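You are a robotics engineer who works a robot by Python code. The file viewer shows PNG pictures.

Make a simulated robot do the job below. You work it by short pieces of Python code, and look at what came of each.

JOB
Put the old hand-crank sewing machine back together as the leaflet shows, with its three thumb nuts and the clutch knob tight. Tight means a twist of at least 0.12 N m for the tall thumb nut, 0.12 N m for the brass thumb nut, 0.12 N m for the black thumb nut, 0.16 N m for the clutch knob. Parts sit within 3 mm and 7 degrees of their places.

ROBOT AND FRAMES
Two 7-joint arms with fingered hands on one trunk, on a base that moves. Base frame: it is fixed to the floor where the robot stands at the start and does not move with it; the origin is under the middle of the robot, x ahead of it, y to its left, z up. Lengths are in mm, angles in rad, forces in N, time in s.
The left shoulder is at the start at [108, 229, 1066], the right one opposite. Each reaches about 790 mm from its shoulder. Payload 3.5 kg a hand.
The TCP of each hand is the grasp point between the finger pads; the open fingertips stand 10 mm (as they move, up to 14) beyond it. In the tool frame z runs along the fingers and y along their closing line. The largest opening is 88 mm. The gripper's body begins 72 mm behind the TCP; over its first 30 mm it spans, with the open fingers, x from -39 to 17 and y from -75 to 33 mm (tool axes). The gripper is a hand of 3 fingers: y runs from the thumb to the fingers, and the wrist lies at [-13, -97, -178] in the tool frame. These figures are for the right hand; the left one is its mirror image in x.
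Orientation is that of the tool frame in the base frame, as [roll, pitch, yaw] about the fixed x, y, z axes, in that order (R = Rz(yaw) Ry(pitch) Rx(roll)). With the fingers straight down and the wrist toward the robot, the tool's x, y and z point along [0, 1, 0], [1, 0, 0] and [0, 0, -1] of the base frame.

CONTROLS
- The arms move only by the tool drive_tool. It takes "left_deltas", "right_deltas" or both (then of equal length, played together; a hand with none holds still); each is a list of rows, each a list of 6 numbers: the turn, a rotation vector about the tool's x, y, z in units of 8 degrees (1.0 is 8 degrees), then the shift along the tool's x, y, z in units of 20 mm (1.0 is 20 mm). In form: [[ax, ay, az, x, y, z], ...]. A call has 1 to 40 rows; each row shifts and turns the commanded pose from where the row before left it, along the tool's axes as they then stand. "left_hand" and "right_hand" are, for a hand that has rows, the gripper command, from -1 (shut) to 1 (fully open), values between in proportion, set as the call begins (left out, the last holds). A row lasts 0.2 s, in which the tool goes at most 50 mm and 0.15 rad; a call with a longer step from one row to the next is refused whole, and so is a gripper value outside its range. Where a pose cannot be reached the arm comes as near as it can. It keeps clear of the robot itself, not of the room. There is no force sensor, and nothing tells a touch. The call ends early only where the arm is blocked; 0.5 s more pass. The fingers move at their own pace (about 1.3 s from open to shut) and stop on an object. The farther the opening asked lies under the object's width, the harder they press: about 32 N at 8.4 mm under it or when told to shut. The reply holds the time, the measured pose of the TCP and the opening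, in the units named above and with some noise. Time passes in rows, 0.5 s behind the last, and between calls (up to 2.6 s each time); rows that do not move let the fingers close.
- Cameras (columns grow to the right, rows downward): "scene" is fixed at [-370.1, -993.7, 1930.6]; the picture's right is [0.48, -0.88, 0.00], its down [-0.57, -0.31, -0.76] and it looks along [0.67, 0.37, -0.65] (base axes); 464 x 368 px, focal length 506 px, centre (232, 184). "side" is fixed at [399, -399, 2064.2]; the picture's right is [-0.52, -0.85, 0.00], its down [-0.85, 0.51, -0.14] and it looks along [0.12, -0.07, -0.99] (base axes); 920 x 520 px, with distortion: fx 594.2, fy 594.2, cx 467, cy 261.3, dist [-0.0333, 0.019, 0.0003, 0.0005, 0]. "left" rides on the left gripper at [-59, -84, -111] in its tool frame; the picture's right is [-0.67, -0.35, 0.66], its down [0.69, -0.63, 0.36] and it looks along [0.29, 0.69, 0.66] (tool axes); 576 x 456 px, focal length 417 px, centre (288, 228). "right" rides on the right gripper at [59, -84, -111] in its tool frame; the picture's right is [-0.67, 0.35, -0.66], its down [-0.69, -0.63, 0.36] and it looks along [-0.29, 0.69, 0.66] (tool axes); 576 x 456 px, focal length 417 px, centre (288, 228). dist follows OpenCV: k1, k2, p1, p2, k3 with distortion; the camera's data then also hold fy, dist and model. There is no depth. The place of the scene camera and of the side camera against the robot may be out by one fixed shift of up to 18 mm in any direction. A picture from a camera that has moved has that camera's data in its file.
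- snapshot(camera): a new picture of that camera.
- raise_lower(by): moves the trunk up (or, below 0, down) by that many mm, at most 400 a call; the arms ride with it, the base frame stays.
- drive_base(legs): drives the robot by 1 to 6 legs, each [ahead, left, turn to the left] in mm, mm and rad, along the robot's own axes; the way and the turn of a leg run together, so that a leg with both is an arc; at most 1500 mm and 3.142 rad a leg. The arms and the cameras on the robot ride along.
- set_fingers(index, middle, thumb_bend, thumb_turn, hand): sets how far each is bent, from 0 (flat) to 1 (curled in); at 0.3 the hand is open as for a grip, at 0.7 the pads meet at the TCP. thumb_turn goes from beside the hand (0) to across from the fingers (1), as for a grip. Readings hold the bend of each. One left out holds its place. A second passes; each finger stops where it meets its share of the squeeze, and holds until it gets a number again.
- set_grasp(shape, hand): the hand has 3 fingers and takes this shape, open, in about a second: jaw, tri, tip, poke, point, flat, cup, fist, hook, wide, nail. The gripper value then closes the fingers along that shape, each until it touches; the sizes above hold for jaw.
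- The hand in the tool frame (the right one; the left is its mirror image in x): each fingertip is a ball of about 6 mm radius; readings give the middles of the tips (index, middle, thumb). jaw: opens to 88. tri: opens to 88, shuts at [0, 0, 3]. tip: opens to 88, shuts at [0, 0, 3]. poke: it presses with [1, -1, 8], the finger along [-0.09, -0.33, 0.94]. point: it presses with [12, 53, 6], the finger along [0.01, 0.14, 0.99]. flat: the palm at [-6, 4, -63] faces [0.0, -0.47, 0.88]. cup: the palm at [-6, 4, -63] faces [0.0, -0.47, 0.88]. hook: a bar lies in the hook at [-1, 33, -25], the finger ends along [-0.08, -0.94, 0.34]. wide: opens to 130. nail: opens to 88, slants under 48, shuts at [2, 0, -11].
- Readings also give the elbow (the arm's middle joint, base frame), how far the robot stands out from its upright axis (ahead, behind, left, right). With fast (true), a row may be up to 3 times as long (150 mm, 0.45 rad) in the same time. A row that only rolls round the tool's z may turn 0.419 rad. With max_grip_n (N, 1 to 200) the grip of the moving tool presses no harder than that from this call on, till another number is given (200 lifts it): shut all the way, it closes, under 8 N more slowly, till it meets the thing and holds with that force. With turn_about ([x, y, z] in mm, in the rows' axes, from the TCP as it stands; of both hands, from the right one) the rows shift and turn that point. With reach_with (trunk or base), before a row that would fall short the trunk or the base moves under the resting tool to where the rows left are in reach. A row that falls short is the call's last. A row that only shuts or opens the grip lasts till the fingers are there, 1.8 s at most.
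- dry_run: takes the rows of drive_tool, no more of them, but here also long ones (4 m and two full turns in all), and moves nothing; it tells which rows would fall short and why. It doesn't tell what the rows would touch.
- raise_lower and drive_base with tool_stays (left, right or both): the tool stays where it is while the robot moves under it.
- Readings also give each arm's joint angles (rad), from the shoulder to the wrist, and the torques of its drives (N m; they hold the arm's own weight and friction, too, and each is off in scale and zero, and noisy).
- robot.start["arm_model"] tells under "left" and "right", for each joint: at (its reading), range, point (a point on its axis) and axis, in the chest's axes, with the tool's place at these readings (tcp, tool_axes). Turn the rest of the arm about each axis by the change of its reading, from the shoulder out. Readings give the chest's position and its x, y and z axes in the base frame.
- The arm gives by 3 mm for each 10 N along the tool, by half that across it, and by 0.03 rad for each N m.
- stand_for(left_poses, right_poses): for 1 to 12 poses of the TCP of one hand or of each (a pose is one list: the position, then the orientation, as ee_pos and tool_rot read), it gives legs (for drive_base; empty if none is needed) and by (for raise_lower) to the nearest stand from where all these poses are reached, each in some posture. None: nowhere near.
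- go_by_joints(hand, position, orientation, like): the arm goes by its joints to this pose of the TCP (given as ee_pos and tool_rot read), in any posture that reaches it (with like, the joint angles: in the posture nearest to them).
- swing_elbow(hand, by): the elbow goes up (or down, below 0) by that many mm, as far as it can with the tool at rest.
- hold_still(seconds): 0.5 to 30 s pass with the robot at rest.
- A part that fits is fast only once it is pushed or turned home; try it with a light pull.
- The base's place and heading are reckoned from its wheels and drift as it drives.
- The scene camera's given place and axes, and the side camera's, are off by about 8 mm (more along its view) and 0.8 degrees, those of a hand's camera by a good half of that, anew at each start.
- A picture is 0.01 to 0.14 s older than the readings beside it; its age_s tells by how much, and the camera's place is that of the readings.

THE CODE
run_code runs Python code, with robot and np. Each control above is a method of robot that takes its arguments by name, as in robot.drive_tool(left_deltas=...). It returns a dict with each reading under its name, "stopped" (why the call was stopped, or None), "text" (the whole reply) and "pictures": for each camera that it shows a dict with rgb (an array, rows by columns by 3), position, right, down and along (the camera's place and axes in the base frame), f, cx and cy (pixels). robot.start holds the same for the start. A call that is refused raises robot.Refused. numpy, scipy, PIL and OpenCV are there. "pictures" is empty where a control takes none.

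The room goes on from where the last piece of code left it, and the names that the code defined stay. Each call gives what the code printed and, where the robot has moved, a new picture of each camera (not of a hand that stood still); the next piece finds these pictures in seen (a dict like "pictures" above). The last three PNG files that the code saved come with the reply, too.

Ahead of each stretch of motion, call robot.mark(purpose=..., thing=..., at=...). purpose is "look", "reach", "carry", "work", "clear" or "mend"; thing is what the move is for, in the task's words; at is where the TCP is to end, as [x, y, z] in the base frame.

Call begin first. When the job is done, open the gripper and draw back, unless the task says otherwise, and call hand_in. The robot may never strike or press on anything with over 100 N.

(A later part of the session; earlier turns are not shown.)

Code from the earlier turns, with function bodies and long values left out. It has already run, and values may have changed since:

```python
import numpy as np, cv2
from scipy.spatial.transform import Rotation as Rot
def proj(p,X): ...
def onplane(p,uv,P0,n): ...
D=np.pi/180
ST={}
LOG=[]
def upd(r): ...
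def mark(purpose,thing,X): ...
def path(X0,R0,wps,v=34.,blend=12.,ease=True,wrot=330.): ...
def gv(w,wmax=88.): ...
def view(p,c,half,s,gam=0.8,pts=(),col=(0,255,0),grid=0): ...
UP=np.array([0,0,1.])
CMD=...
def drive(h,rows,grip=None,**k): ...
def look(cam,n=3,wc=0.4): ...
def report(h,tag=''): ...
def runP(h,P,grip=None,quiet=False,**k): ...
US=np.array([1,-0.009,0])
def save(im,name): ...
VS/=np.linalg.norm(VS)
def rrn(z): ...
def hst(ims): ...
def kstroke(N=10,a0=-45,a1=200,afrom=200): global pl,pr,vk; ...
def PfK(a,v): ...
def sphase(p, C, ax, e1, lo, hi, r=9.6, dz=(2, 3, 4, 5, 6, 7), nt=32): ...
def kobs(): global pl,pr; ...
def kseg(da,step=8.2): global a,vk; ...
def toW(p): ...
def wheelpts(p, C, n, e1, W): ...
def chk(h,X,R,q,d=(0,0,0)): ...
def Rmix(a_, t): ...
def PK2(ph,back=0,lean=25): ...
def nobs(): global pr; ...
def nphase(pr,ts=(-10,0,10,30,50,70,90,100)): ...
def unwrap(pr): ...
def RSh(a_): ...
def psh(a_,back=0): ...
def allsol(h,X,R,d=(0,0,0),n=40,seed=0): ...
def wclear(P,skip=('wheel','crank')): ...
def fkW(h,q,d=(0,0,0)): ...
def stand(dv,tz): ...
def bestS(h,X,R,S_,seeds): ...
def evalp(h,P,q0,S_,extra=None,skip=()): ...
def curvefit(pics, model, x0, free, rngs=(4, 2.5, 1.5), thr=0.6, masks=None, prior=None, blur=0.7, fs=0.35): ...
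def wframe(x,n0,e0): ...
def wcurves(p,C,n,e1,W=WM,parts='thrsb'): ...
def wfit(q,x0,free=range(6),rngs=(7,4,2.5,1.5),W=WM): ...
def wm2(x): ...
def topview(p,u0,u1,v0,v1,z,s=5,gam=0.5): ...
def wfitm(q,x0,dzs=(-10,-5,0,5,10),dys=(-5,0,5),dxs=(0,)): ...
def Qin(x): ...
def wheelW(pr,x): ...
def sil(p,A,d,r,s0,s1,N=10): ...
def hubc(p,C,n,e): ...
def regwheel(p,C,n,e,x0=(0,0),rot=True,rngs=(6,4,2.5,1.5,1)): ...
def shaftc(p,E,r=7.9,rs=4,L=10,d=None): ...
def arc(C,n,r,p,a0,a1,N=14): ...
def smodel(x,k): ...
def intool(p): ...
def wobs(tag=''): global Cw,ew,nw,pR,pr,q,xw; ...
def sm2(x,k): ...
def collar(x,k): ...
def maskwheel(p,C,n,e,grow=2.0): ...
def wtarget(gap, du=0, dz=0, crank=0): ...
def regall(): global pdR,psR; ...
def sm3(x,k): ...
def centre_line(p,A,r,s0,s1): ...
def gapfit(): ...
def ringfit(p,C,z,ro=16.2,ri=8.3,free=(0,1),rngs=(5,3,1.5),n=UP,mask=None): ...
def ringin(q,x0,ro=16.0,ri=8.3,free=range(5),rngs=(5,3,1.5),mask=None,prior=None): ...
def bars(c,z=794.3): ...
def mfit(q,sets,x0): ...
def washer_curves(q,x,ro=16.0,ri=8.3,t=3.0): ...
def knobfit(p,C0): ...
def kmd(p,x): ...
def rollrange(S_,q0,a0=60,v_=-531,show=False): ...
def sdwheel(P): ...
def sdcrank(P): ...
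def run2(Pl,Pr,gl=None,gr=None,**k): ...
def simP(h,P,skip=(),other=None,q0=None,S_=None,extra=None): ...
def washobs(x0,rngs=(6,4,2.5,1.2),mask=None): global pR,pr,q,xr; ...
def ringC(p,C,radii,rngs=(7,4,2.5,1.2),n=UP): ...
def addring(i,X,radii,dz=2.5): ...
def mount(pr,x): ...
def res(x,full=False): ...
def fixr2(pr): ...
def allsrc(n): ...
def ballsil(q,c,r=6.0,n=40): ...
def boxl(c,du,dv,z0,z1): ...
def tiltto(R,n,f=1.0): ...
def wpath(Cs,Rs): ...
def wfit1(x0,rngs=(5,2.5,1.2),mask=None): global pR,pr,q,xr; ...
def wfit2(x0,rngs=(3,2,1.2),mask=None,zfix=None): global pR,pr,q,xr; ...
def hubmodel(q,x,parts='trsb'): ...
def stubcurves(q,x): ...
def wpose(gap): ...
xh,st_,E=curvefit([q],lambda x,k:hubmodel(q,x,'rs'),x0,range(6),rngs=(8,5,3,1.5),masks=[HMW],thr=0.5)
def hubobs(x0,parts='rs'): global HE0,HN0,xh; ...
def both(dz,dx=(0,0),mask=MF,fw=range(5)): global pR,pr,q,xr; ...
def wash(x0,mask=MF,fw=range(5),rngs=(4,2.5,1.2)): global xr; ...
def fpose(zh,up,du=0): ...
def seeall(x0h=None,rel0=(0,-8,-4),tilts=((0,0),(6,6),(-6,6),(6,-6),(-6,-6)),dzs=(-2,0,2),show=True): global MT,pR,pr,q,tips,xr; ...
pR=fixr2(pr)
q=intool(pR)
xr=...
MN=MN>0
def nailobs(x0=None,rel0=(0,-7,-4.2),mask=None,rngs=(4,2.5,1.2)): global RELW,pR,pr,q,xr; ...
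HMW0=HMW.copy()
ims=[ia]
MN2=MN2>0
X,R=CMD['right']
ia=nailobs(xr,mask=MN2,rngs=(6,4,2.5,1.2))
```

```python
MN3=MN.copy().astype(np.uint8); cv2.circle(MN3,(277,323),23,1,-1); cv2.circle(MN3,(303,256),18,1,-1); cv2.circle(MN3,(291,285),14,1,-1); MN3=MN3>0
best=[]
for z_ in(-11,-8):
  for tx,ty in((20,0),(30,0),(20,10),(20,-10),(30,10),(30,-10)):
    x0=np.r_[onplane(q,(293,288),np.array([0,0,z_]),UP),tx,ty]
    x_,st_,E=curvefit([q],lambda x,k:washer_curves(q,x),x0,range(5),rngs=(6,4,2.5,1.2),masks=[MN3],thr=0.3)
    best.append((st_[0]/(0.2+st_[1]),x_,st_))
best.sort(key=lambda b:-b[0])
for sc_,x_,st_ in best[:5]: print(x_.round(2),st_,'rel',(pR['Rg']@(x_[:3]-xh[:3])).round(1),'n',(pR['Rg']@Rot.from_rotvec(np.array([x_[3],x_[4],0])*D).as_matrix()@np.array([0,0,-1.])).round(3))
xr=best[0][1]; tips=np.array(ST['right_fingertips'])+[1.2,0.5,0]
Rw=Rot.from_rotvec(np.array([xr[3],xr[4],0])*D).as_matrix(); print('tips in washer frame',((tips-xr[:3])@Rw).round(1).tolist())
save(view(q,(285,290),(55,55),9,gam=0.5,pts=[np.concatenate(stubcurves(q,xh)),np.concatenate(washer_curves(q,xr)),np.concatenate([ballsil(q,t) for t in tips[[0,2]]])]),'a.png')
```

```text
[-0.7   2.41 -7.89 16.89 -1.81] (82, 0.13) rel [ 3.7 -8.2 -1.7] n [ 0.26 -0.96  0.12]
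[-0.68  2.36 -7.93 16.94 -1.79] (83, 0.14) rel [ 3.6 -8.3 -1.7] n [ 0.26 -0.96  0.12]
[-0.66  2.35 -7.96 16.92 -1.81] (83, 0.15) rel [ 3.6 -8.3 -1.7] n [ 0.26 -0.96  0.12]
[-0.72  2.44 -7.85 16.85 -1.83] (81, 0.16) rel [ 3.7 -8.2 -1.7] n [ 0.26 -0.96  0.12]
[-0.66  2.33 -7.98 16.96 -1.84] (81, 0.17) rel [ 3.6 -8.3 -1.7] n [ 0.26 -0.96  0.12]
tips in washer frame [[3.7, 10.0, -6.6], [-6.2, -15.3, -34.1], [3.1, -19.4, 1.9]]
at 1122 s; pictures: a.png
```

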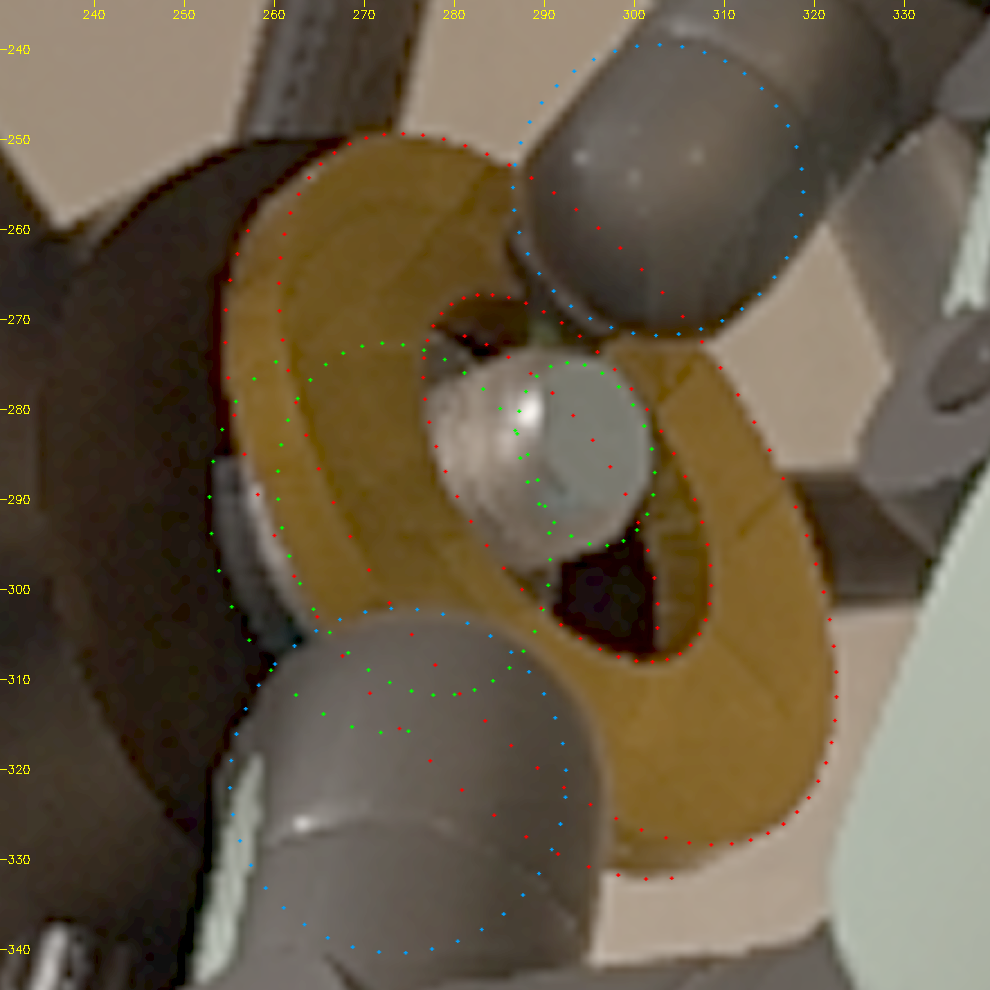

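```python
drive('right',[[0]*6],grip=gv(38))
X,R=CMD['right']; Rn=RSh(90); GO=np.array([1.6,0.0,0.0]); AX=np.array([942.8,-513.3,1025.9])
Mt=np.array([1.3,0.2,0])
def fpose(zh,up,du=0): return AX-GO+UP*up+US*du-Rn@Mt-VS*zh,Rn
P=path(X,R,[(X-VS*10,R),fpose(26,-1)],v=16,blend=4)
simP('right',P,skip=('shaft','board'))
runP('right',P)
MT0=np.zeros((456,576),np.uint8)
pr=look('right'); pR=fixr2(pr); q=intool(pR); hubobs(np.r_[pR['Rg'].T@(AX-UP*0.35-pR['Xg']),0.3,0,-2.7])
xr,st_,E=curvefit([q],lambda x,k:washer_curves(q,x),np.r_[xh[:3]+pR['Rg'].T@np.array([0,-7.5,-3.9]),0,0],range(5),rngs=(7,5,3,2,1.2),masks=[MN],thr=0.3)
print(xr.round(2),st_,'rel',(pR['Rg']@(xr[:3]-xh[:3])-UP*0.35).round(1))
save(view(q,(245,300),(80,80),6,gam=0.5,pts=[np.concatenate(stubcurves(q,xh)),np.concatenate(washer_curves(q,xr))]),'a.png')
```

```text
right rows 9 err 0.2 dq 0.05 m 0.65 q [ 0.49  1.48 -0.72  1.57  0.07  0.95  2.35] 
    clear [(0.6, 'wheel', 0, 0), (9.4, 'pillar', 1, 0), (27.2, 'arm', 0, 0)] 
right t 1125.3 cmd [ 940.8 -539.3 1023.6] rd [ 1.3 -0.3 -0.6] G [ 1.3 -2.8  0.3] rot [ 0.2 -0.   0. ] w 38.3 tq [7.64, 12.28, 5.7, 0.22, 0.33, 0.44, 0.04]
     q [ 0.48  1.49 -0.71  1.59  0.08  0.94  2.34]
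hub [ 2.4   0.79 26.37  0.6  -0.74 -2.52] (129, 0.3) W [ 942.6 -513.9 1026. ]
[ 0.51 -3.44 13.22  9.04 -3.46] (72, 0.26) rel [ -4.3 -13.1  -2.3]
at 1125 s; pictures: scene, right, side, a.png
```

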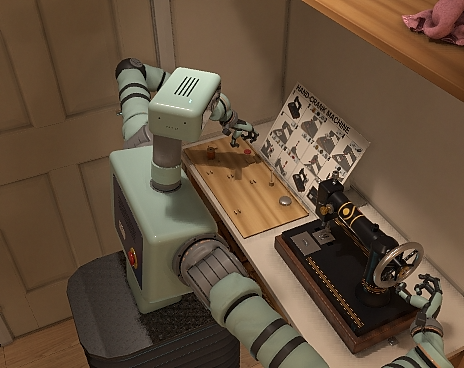

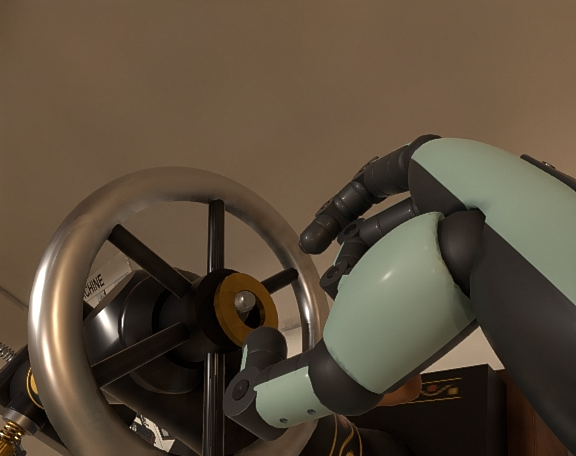

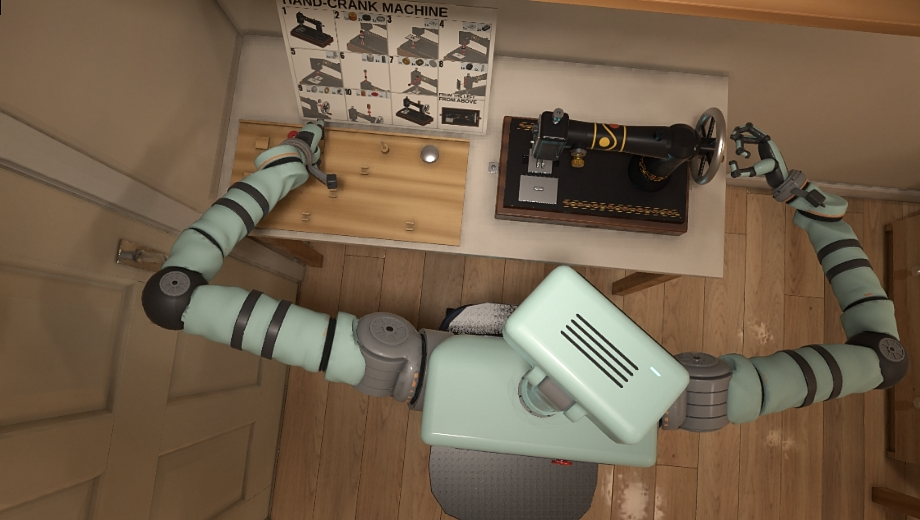

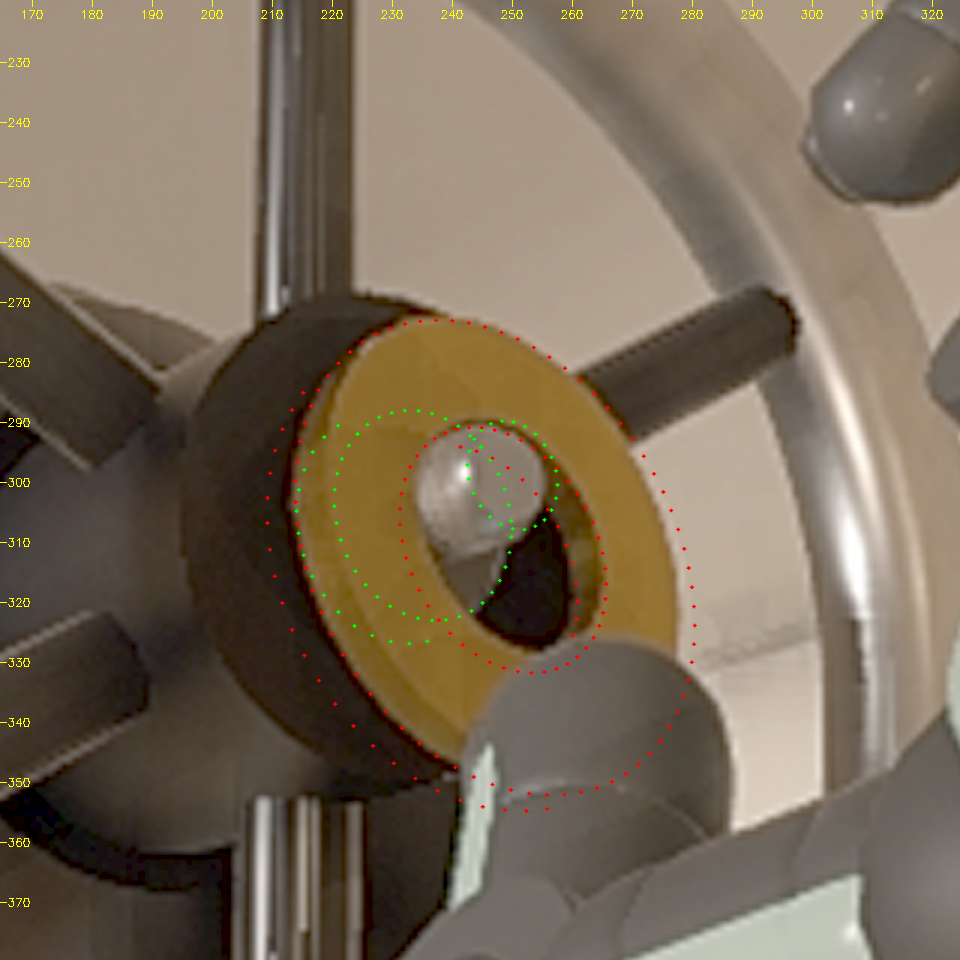

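```python
upd(robot.set_grasp(shape='tip',hand='right'))
X,R=CMD['right']; d_=R@np.array([xh[0]+0.35-1.0-Mt[0],xh[1]-Mt[1],0]); print(d_.round(1))
mark('work','brass washer',X+VS*18+UP*4.5)
runP('right',[(X+d_*f_+VS*a_,R) for f_,a_ in((0.2,0.3),(0.4,0.8),(0.6,1.5),(0.8,2.5),(1,3.8),(1,5))],grip=gv(14),max_grip_n=15)
def tipmask():
    global MT,tips
    tips=np.array(ST['right_fingertips'])+[1.2,0.5,0]; MT=np.zeros((456,576),np.uint8)
    for t,back,r_ in zip(tips,([2,14,-30],[-2,14,-30],[0,-14,-30]),(6.6,6.6,7.6)):
        for s_ in np.linspace(0,1.3,14):
            c=t+np.array(back)*s_; u=proj(q,c).ravel(); cv2.circle(MT,(int(round(u[0])),int(round(u[1]))),int(round((r_+s_*1.5)*q['f']/((c-q['position'])@q['along']))),1,-1)
    MT=MT>0
HMW=HMW0
seeall(rel0=(0,-8,-4.1),tilts=((0,0),(12,0),(12,6),(12,-6),(6,3)),dzs=(-1,0,1))
```

```text
[ 0.6 -0.   0.5]
right t 1128.9 cmd [ 941.4 -534.3 1024.1] rd [1.5 1.2 0.3] G [ 3.2  0.8 -1.9] rot [ 0.2 -0.   0.1] w 15.7 tq [7.57, 11.49, 6.01, 0.64, 0.36, 0.35, 0.03]
     q [ 0.49  1.49 -0.71  1.6   0.09  0.92  2.35]
hub [ 1.52 -0.88 19.93  0.78 -0.05 -2.83] (133, 0.37) W [ 942.1 -513.7 1025.2]
tips [[-0.3, 12.5, 3.1], [-7.1, -3.0, -39.9], [0.0, -13.8, 1.5]] rel axis [[13.7, -16.9, -1.0], [-2.1, -59.8, -7.9], [-12.6, -18.3, -0.7]]
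[-1.41 -2.36  9.37 13.05  1.  ] (75, 0.18) rel [ -1.6 -10.5  -3.3] n [ 0.22 -0.98 -0.02]
[-1.21 -2.7   8.87 13.32  0.9 ] (75, 0.21) rel [ -1.9 -11.   -3.1] n [ 0.22 -0.97 -0.02]
[-1.41 -2.32  9.48 13.07  1.19] (75, 0.21) rel [ -1.5 -10.4  -3.3] n [ 0.22 -0.98 -0.02]
[-1.3  -2.55  9.12 13.25  0.98] (74, 0.21) rel [ -1.8 -10.8  -3.2] n [ 0.22 -0.97 -0.02]
at 1129 s; pictures: scene, right, side, a.png
```

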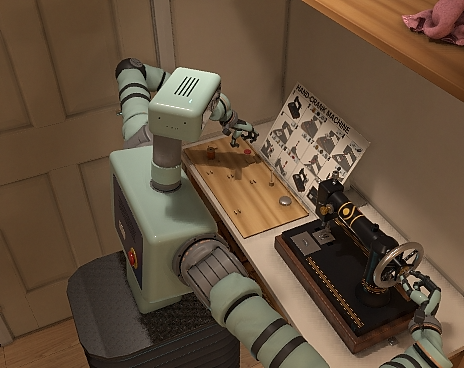

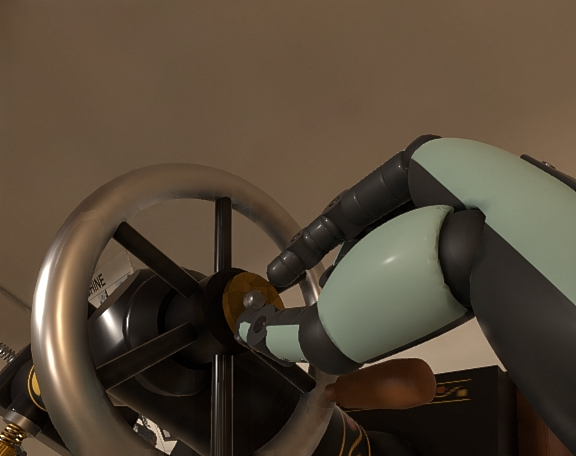

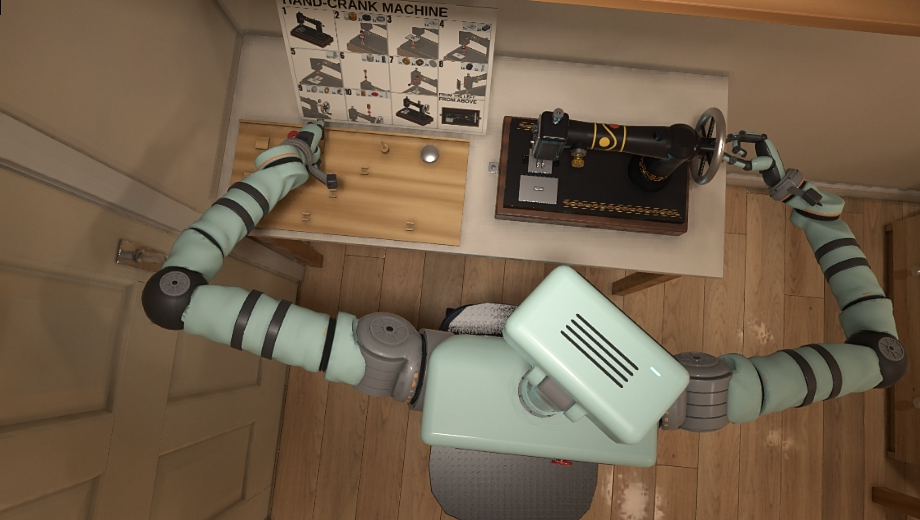

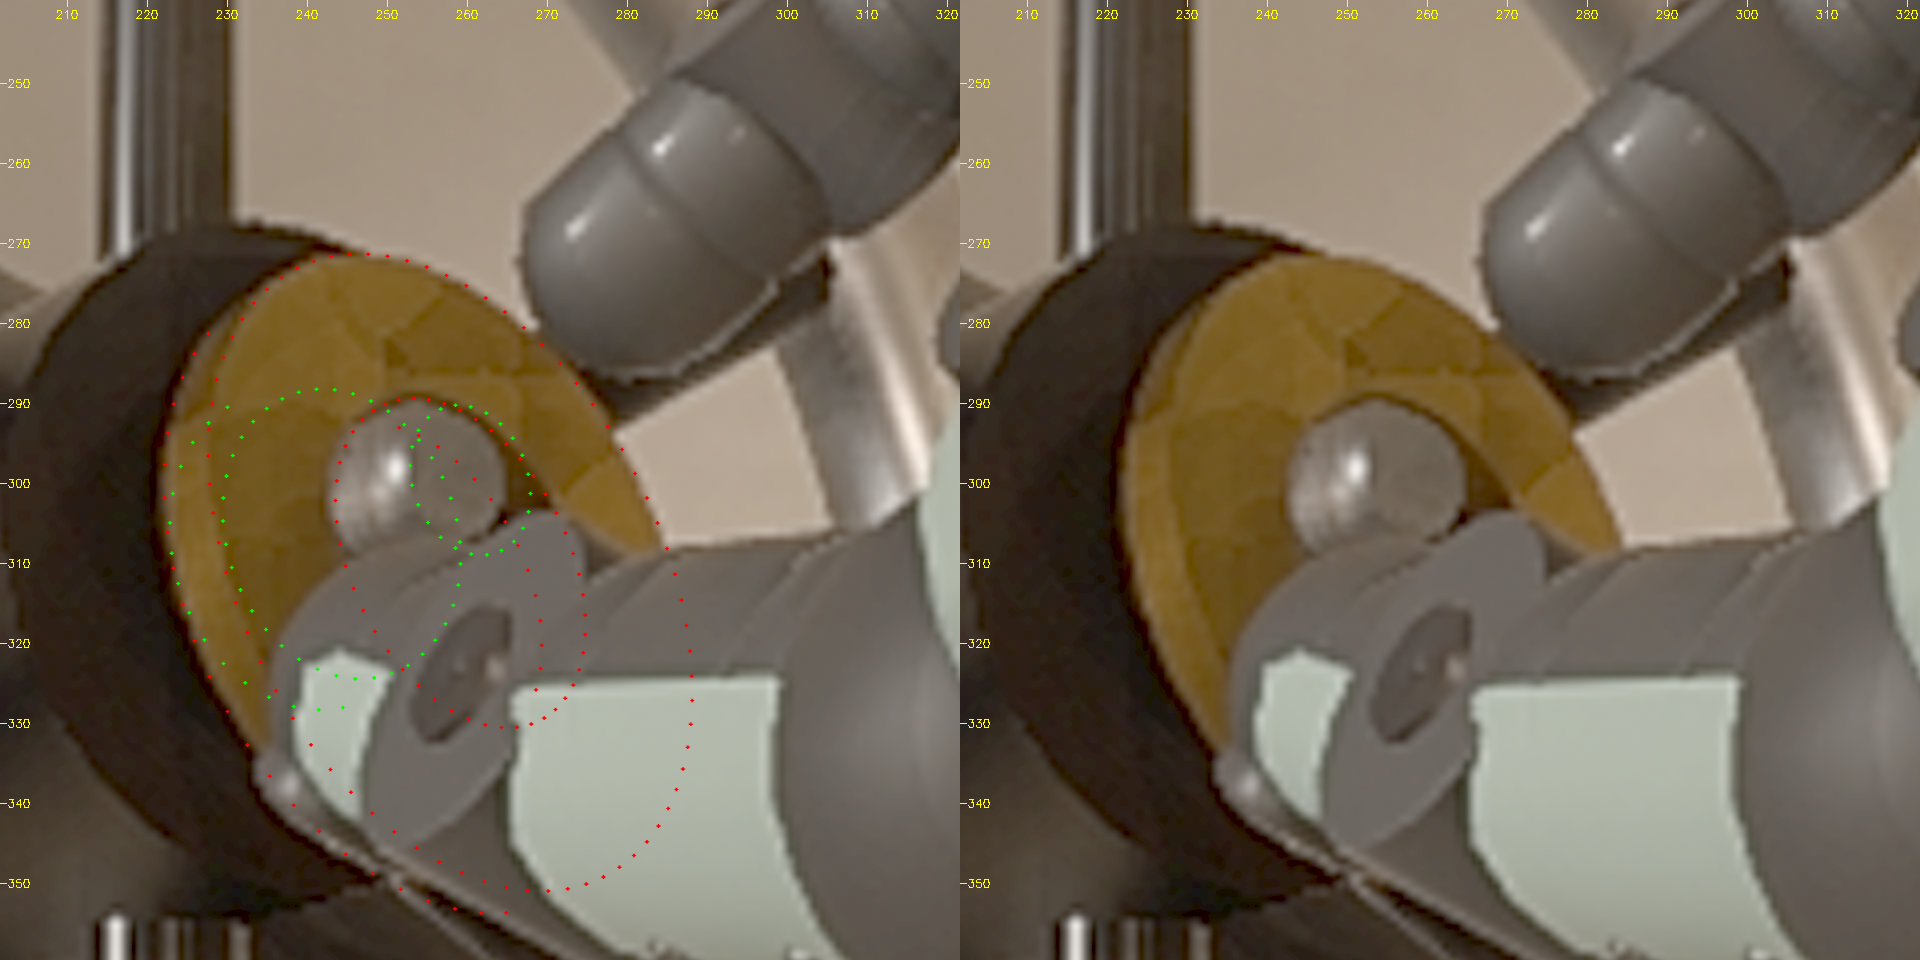

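```python
X,R=CMD['right']
runP('right',[(X+VS*a_-US*0.4*min(1,a_/4),R) for a_ in(2,4,6,7.6,9,10)])
seeall(rel0=(0,-5.5,-4.1),tilts=((0,0),(0,7),(4,7),(-4,7)),dzs=(-1,0,1))
```

```text
right t 1131.4 cmd [ 941.1 -524.3 1024.1] rd [ 1.7 -2.7 -1.5] G [ 2.2 -2.6  0.2] rot [ 0.3  0.  -0. ] w 13.8 tq [7.81, 11.5, 6.09, 1.84, 0.27, 0.69, -0.01]
     q [ 0.48  1.49 -0.71  1.63  0.11  0.88  2.34]
hub [ 2.1   0.41 12.87  0.27 -0.07 -2.41] (131, 0.3) W [ 942.8 -513.  1025.8]
tips [[0.7, 8.5, 2.3], [-6.8, -2.7, -43.6], [0.5, -9.4, 1.0]] rel axis [[8.5, -10.6, -0.6], [-3.1, -56.4, -8.2], [-9.4, -11.8, -0.8]]
[-2.07  0.02  6.99  4.65 -2.31] (44, 0.34) rel [-0.4 -5.9 -4.5] n [ 0.07 -1.    0.04]
[ 0.23 -1.62  2.82 -9.92  7.4 ] (40, 0.31) rel [ -2.1 -10.   -2.2] n [-0.18 -0.97 -0.13]
[-1.59  1.02  6.54  5.99 -0.58] (39, 0.3) rel [ 0.6 -6.3 -4.1] n [ 0.1  -0.99  0.01]
[-1.63  1.22  5.57  0.8  -4.44] (42, 0.34) rel [ 0.7 -7.3 -4.1] n [ 0.01 -1.    0.07]
at 1131 s; pictures: scene, right, side, a.png
```

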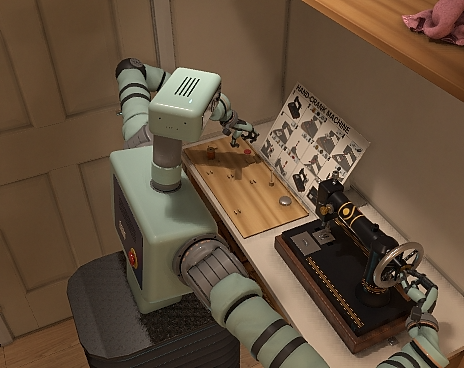

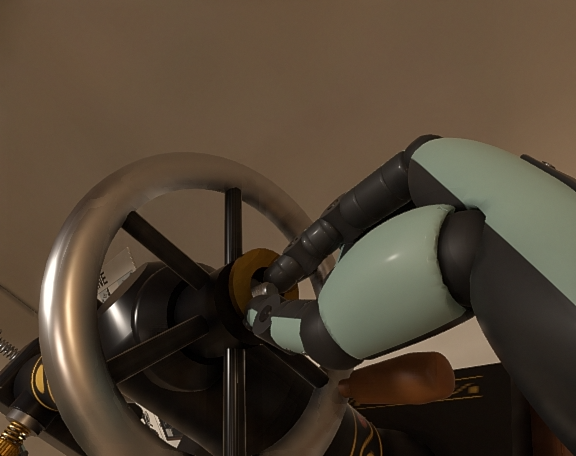

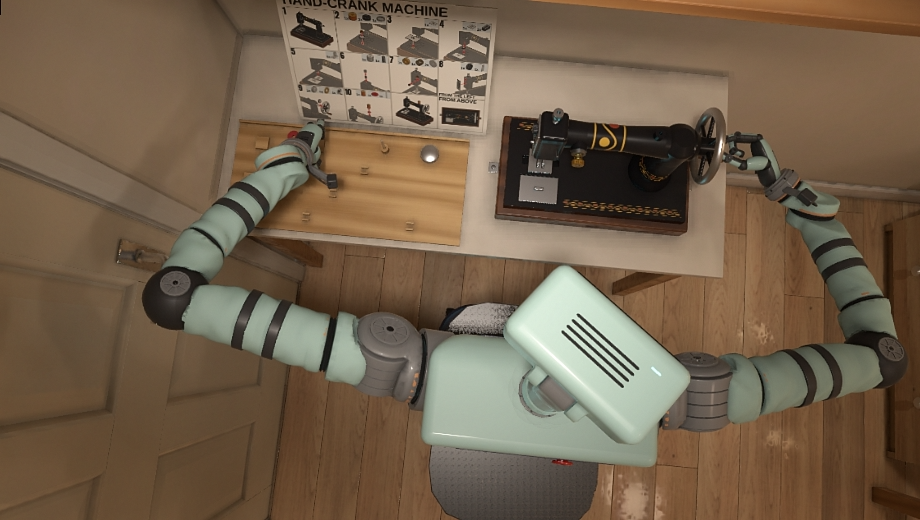

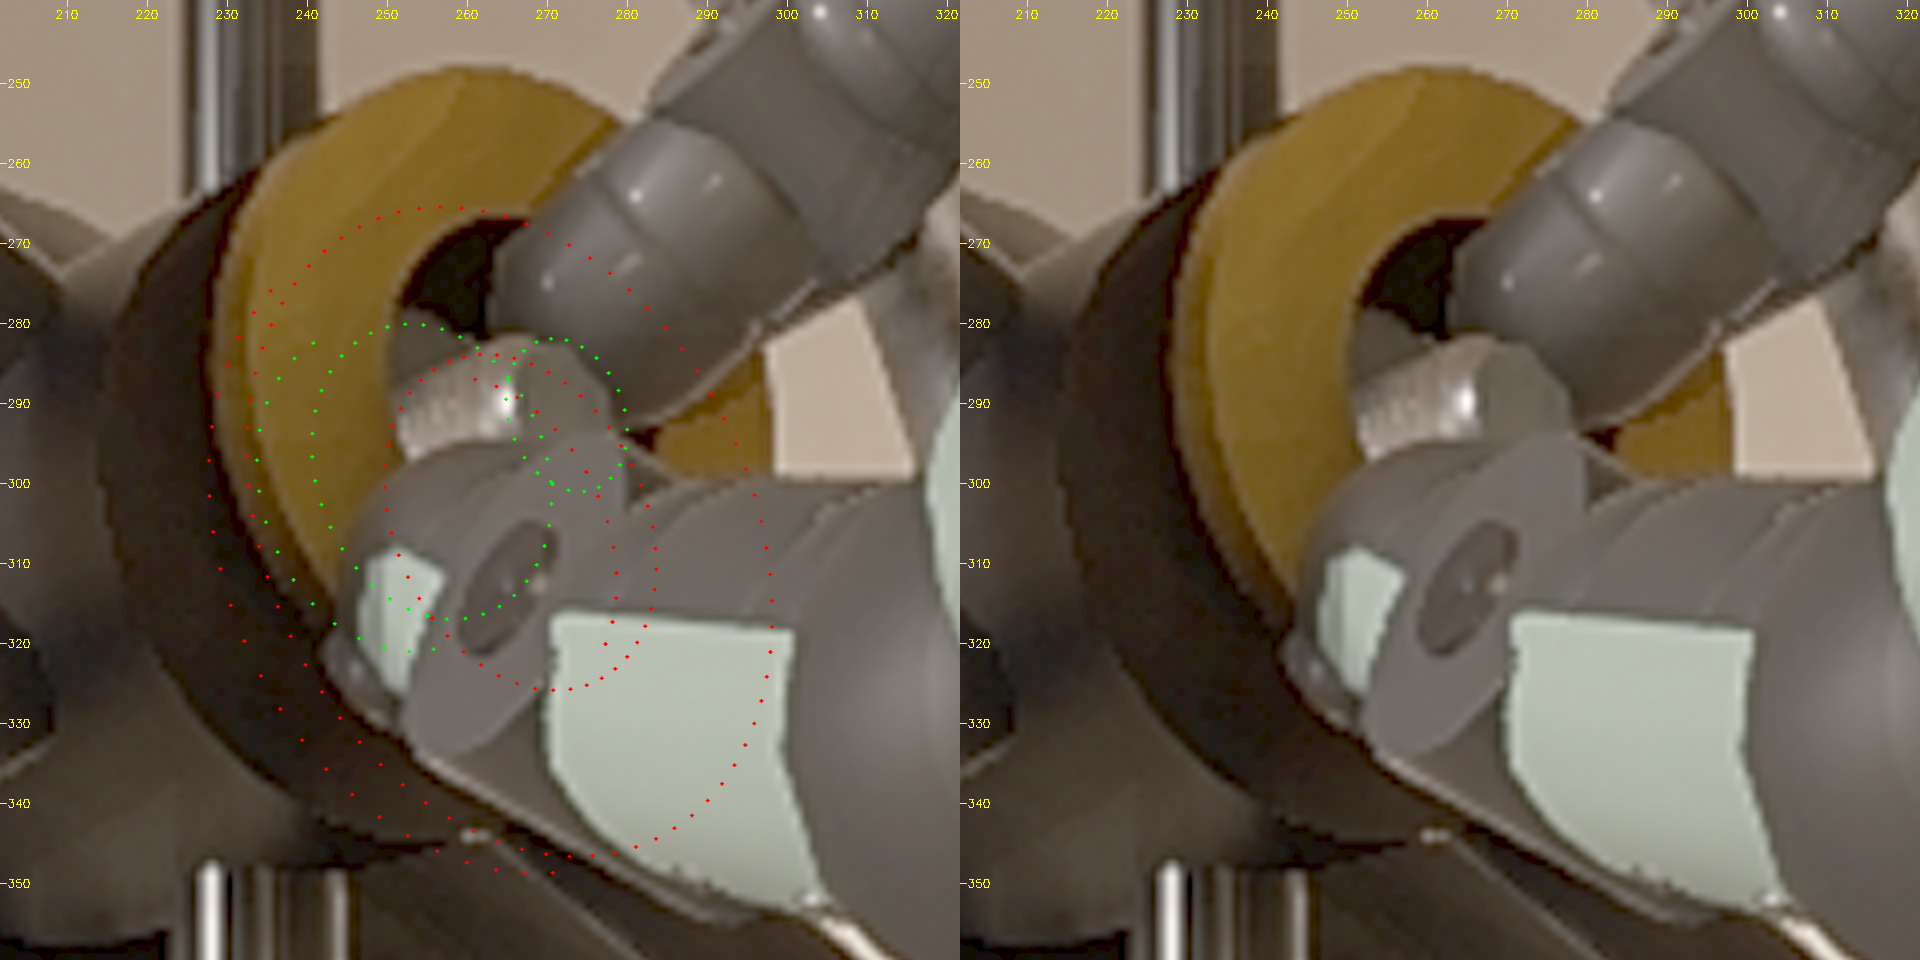

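```python
M4=np.zeros((456,576),np.uint8)
cv2.fillPoly(M4,[np.array([(261,273),(270,263),(281,250),(330,190),(576,130),(576,456),(300,370),(252,336),(240,322),(243,306),(249,296),(249,286),(260,280)])],1)
cv2.fillPoly(M4,[np.array([(287,292),(298,284),(305,284),(305,297),(288,297)])],0); M4=M4>0
best=[]
for z_ in(5,7):
  for tx,ty in((0,0),(6,6),(-6,6),(6,-6),(-6,-6)):
    x0=np.r_[onplane(q,(267,287),np.array([0,0,z_]),UP),tx,ty]
    x_,st_,E=curvefit([q],lambda x,k:washer_curves(q,x),x0,range(5),rngs=(4,2.5,1.2),masks=[M4],thr=0.3,prior=[3,3,1,10,10])
    best.append((st_[0]/(0.2+st_[1]),x_,st_))
best.sort(key=lambda b:-b[0])
for sc_,x_,st_ in best[:6]: print(x_.round(2),st_,'rel',(pR['Rg']@(x_[:3]-xh[:3])-UP*0.35).round(1),'n',(pR['Rg']@Rot.from_rotvec(np.array([x_[3],x_[4],0])*D).as_matrix()@np.array([0,0,-1.])).round(3))
xr=best[0][1]; Rw=Rot.from_rotvec(np.array([xr[3],xr[4],0])*D).as_matrix(); print('tips in washer frame',((tips-xr[:3])@Rw).round(1).tolist())
save(view(q,(262,292),(55,55),9,gam=0.5,pts=[np.concatenate(stubcurves(q,xh)),np.concatenate(washer_curves(q,xr)),np.concatenate([ballsil(q,t) for t in tips[[0,2]]])]),'a.png')
for s in LOG[-3:]: print(s['clock'],s['right_width'],s['right_fingertips'],s['right_bend'],s['right_joint torques'])
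print(LOG[-1]['text'])
```

```text
[ 1.8   4.83  5.54 -2.69  0.61] (60, 0.13) rel [ 4.4 -7.4 -0.7] n [-0.06 -1.   -0.01]
[ 1.63  5.17  5.94 -2.84  0.36] (60, 0.14) rel [ 4.7 -7.  -0.8] n [-0.06 -1.   -0.01]
[ 1.87  4.68  5.36 -2.46  0.67] (59, 0.14) rel [ 4.2 -7.5 -0.6] n [-0.05 -1.   -0.01]
[ 1.58  5.27  6.09 -3.01  0.47] (60, 0.16) rel [ 4.8 -6.8 -0.9] n [-0.06 -1.   -0.01]
[ 1.58  5.29  6.1  -2.87  0.35] (60, 0.17) rel [ 4.8 -6.8 -0.9] n [-0.06 -1.   -0.01]
[ 1.56  5.31  6.11 -2.99  0.38] (61, 0.18) rel [ 4.8 -6.8 -0.9] n [-0.06 -1.   -0.01]
tips in washer frame [[0.1, 4.3, -3.0], [-6.9, -4.7, -49.5], [-0.0, -13.5, -5.2]]
1126.3 76.3 [[-0.8, 47.6, 2.5], [-6.7, -2.4, -40.3], [-0.2, -48.9, 2.6]] [0.33, 0.93, 0.34, 0.97] [7.26, 11.79, 5.94, 0.47, 0.34, 0.43, -0.01]
1128.9 15.7 [[-0.3, 12.5, 3.1], [-7.1, -3.0, -39.9], [0.0, -13.8, 1.5]] [0.63, 0.93, 0.63, 1.0] [7.57, 11.49, 6.01, 0.64, 0.36, 0.35, 0.03]
1131.4 13.8 [[0.7, 8.5, 2.3], [-6.8, -2.7, -43.6], [0.5, -9.4, 1.0]] [0.69, 0.96, 0.65, 1.0] [7.81, 11.5, 6.09, 1.84, 0.27, 0.69, -0.01]
Traceback (most recent call last):
  File "code627", line 15, in <module>
    print(LOG[-1]['text'])
          ~~~~~~~^^^^^^^^
KeyError: 'text'
at 1131 s; pictures: a.png
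```

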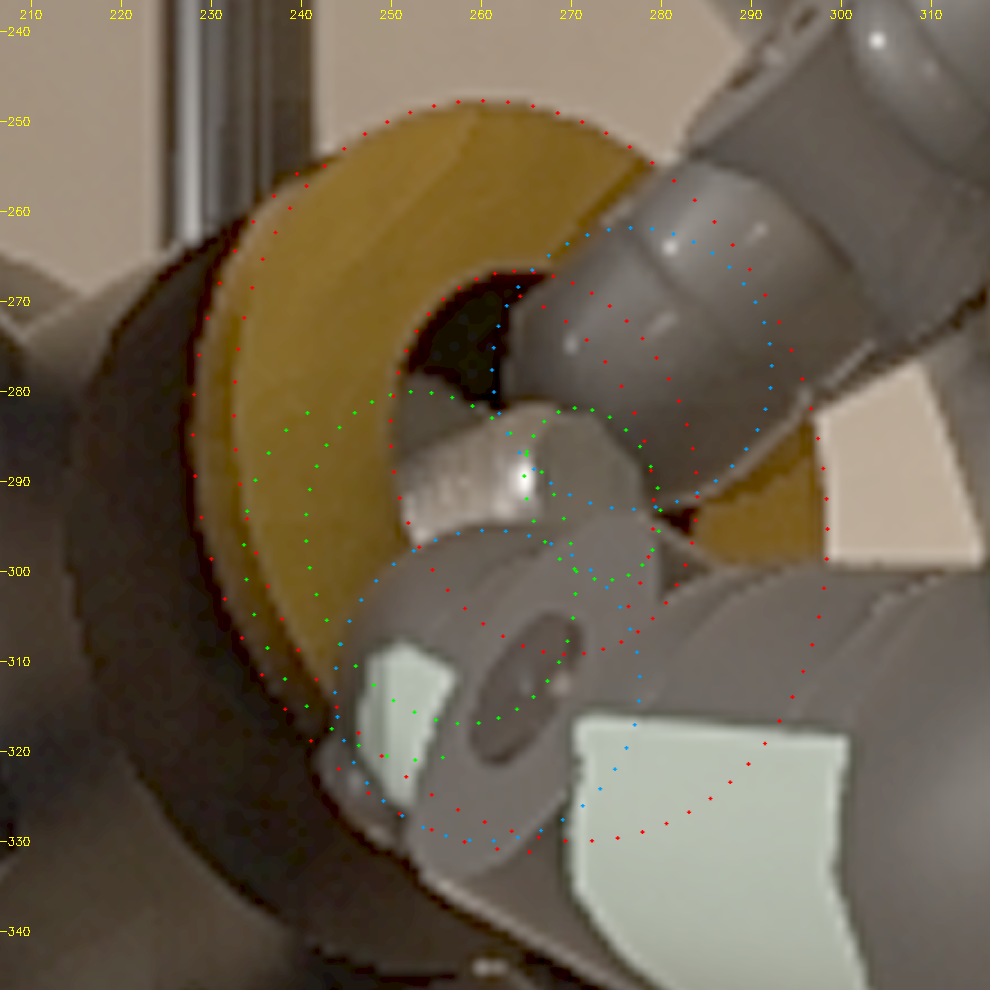

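```python
r_=robot.set_fingers(index=0.505,hand='right'); upd(r_); report('right'); print(ST['right_bend'])
def see2(x0,dpx=(),zs=(-1.5,0,1.5),tilts=((0,0),(7,0),(-7,0),(0,7),(0,-7))):
    global pr,pR,q,xr,RELW
    pr=look('right'); pR=fixr2(pr); q=intool(pR); hubobs(np.r_[pR['Rg'].T@(AX-UP*0.35-pR['Xg']),0.3,0,-2.7]); tipmask()
    m=MT.astype(np.uint8); nH=pR['Rg'].T@(-VS)
    for s_ in np.linspace(5,12.5,8):
        u=proj(q,xh[:3]+nH*s_).ravel(); cv2.circle(m,(int(round(u[0])),int(round(u[1]))),12,1,-1)
    m=m>0; best=[]
    for rel in (x0 if np.ndim(x0)==2 else [x0]):
      for dz in zs:
        for tx,ty in tilts:
            try: x_,st_,E=curvefit([q],lambda x,k:washer_curves(q,x),np.r_[xh[:3]+pR['Rg'].T@(np.array(rel)+[0,dz,0.35]),tx,ty],range(5),rngs=(4,2.5,1.2),masks=[m],thr=0.3,prior=[3,3,1.5,10,10])
            except Exception as e_: continue
            best.append((st_[0]/(0.2+st_[1]),x_,st_))
    best.sort(key=lambda b:-b[0])
    for sc_,x_,st_ in best[:4]: print(x_.round(2),st_,'rel',(pR['Rg']@(x_[:3]-xh[:3])-UP*0.35).round(1),'n',(pR['Rg']@Rot.from_rotvec(np.array([x_[3],x_[4],0])*D).as_matrix()@np.array([0,0,-1.])).round(3))
    xr=best[0][1]; RELW=pR['Rg']@(xr[:3]-xh[:3])-UP*0.35; Rw=Rot.from_rotvec(np.array([xr[3],xr[4],0])*D).as_matrix()
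    print('tips',ST['right_fingertips'],'rel axis',((tips-xh[:3])@pR['Rg'].T-UP*0.35).round(1).tolist(),'in washer frame',((tips-xr[:3])@Rw).round(1).tolist())
    save(hst([view(q,(262,292),(60,60),8,gam=0.5,pts=[np.concatenate(stubcurves(q,xh)),np.concatenate(washer_curves(q,xr))]),view(q,(262,292),(60,60),8,gam=0.5)]),'a.png')
see2([(4.2,-6.5,-0.7),(0,-6,-4),(3,-6,-3)])
```

```text
right t 1132.4 cmd [ 941.1 -524.3 1024.1] rd [ 1.4 -2.6 -1.3] G [ 1.9 -2.7  0.5] rot [ 0.3 -0.  -0. ] w 9.9 tq [7.64, 10.93, 5.98, 1.7, 0.25, 0.46, -0.02]
[0.63, 0.96, 0.64, 1.0]
hub [ 1.8   0.79 12.97  0.29  0.02 -2.43] (126, 0.29) W [ 943.  -512.9 1025.6]
[1.21 6.02 7.23 0.92 0.19] (73, 0.14) rel [ 5.2 -5.8 -1. ] n [ 0.01 -1.   -0.01]
[1.28 5.86 7.03 1.05 0.06] (75, 0.15) rel [ 5.  -6.  -0.9] n [ 0.01 -1.   -0.  ]
[1.14 6.14 7.38 0.87 0.06] (74, 0.15) rel [ 5.3 -5.6 -1. ] n [ 0.01 -1.   -0.  ]
[1.25 5.96 7.16 0.98 0.24] (74, 0.17) rel [ 5.1 -5.9 -0.9] n [ 0.01 -1.   -0.01]
tips [[-0.3, 16.1, -0.3], [-6.8, -2.7, -43.6], [-0.1, -8.4, 1.3]] rel axis [[15.7, -13.4, -1.3], [-3.5, -56.5, -7.9], [-8.8, -11.6, -1.1]] in washer frame [[-0.3, 10.5, -7.7], [-6.6, -9.0, -50.7], [-0.1, -14.0, -5.7]]
at 1132 s; pictures: scene, right, side, a.png
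```

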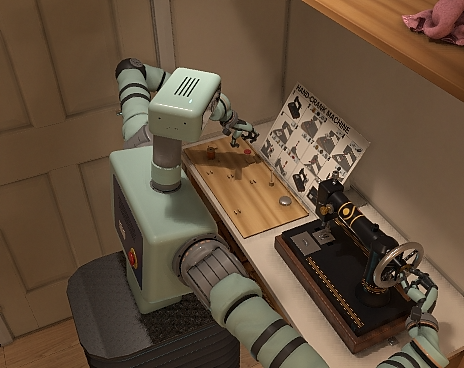

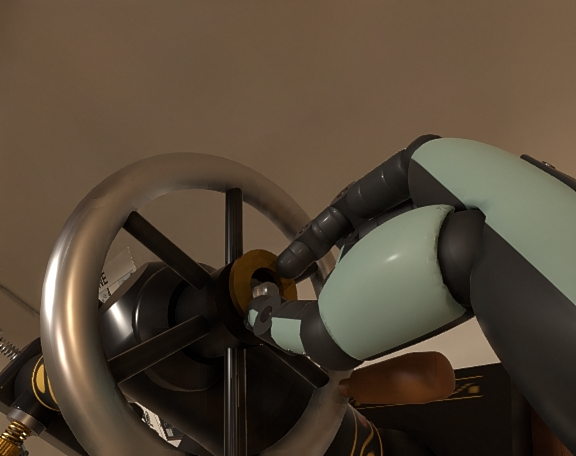

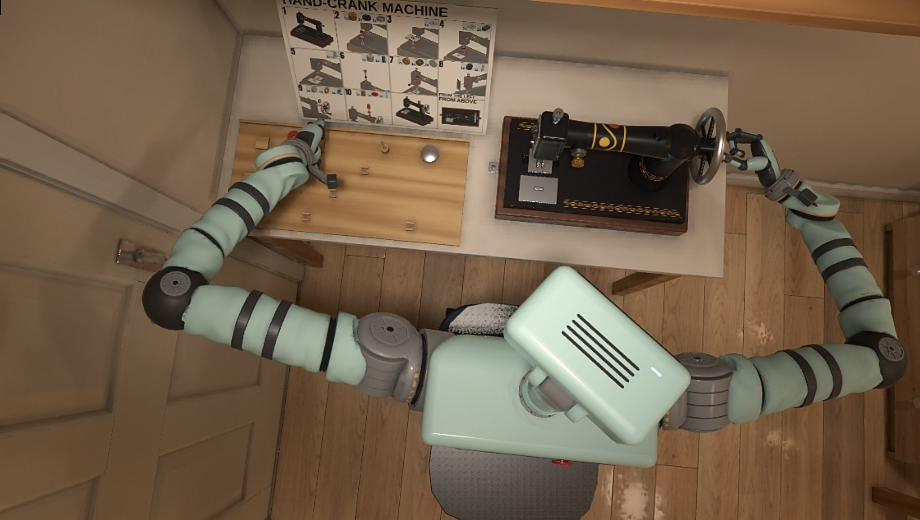

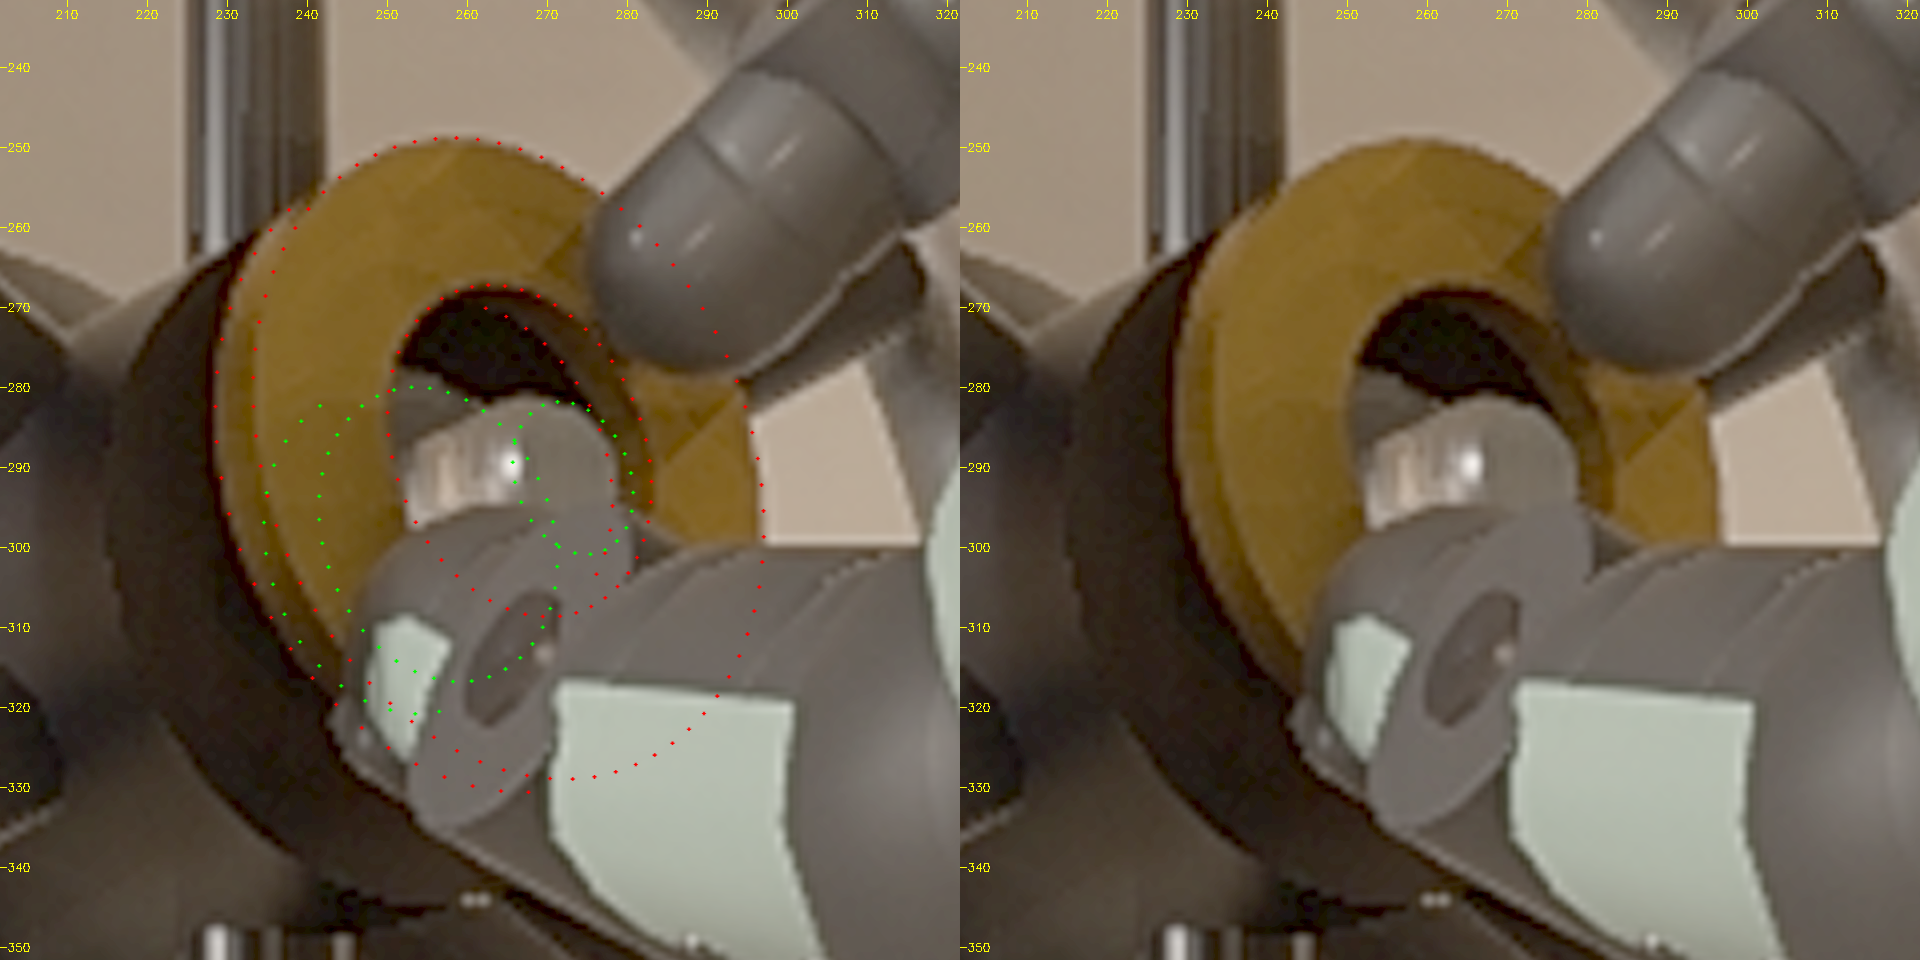

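```python
upd(robot.set_fingers(index=0.63,hand='right')); print(ST['right_fingertips'],ST['right_bend'])
X,R=CMD['right']
runP('right',[(X-US*u_+UP*0.7*min(1,u_/3)+VS*0.25*u_,R) for u_ in(1.2,2.4,3.5,4.5,5.5)])
print(ST['right_bend'])
see2([(4.2,-6.3,-0.7),(2,-6,0),(0,-3.5,0),(0,-6,-4)],zs=(-1,0.5))
```

```text
[[5.4, 12.6, 3.6], [-6.8, -2.7, -43.6], [-0.1, -8.4, 1.3]] [0.65, 0.96, 0.65, 1.0]
right t 1135.2 cmd [ 935.6 -522.9 1024.8] rd [ 1.6 -1.7  0. ] G [ 2.7 -1.4 -0.9] rot [ 0.2  0.  -0. ] w 7.7 tq [7.75, 11.07, 6.34, 2.29, 0.15, 0.86, -0.01]
     q [ 0.46  1.5  -0.69  1.66  0.12  0.87  2.33]
[0.64, 0.96, 0.64, 1.0]
hub [ 1.79  5.15 11.11  0.29 -0.01 -2.52] (134, 0.24) W [ 942.1 -512.8 1026.3]
[ 4.36  8.5   4.42  7.65 -2.31] (58, 0.16) rel [ 3.3 -6.7  2.2] n [ 0.12 -0.99  0.04]
[ 4.32  8.57  4.51  7.48 -2.13] (57, 0.19) rel [ 3.4 -6.6  2.2] n [ 0.12 -0.99  0.04]
[ 3.93  9.42  5.46  6.84 -2.47] (54, 0.18) rel [ 4.2 -5.7  1.8] n [ 0.11 -0.99  0.04]
[ 4.05  9.11  5.14  7.01 -2.38] (55, 0.19) rel [ 3.9 -6.   1.9] n [ 0.11 -0.99  0.04]
tips [[5.8, 12.0, 2.5], [-6.8, -2.7, -43.6], [0.1, -10.0, 1.0]] rel axis [[7.3, -8.7, 4.8], [-7.9, -54.6, -7.8], [-14.7, -10.0, -0.9]] in washer frame [[2.5, 3.7, -2.5], [-11.9, -17.0, -45.7], [-3.1, -18.3, -0.9]]
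at 1135 s; pictures: scene, right, side, a.png
```

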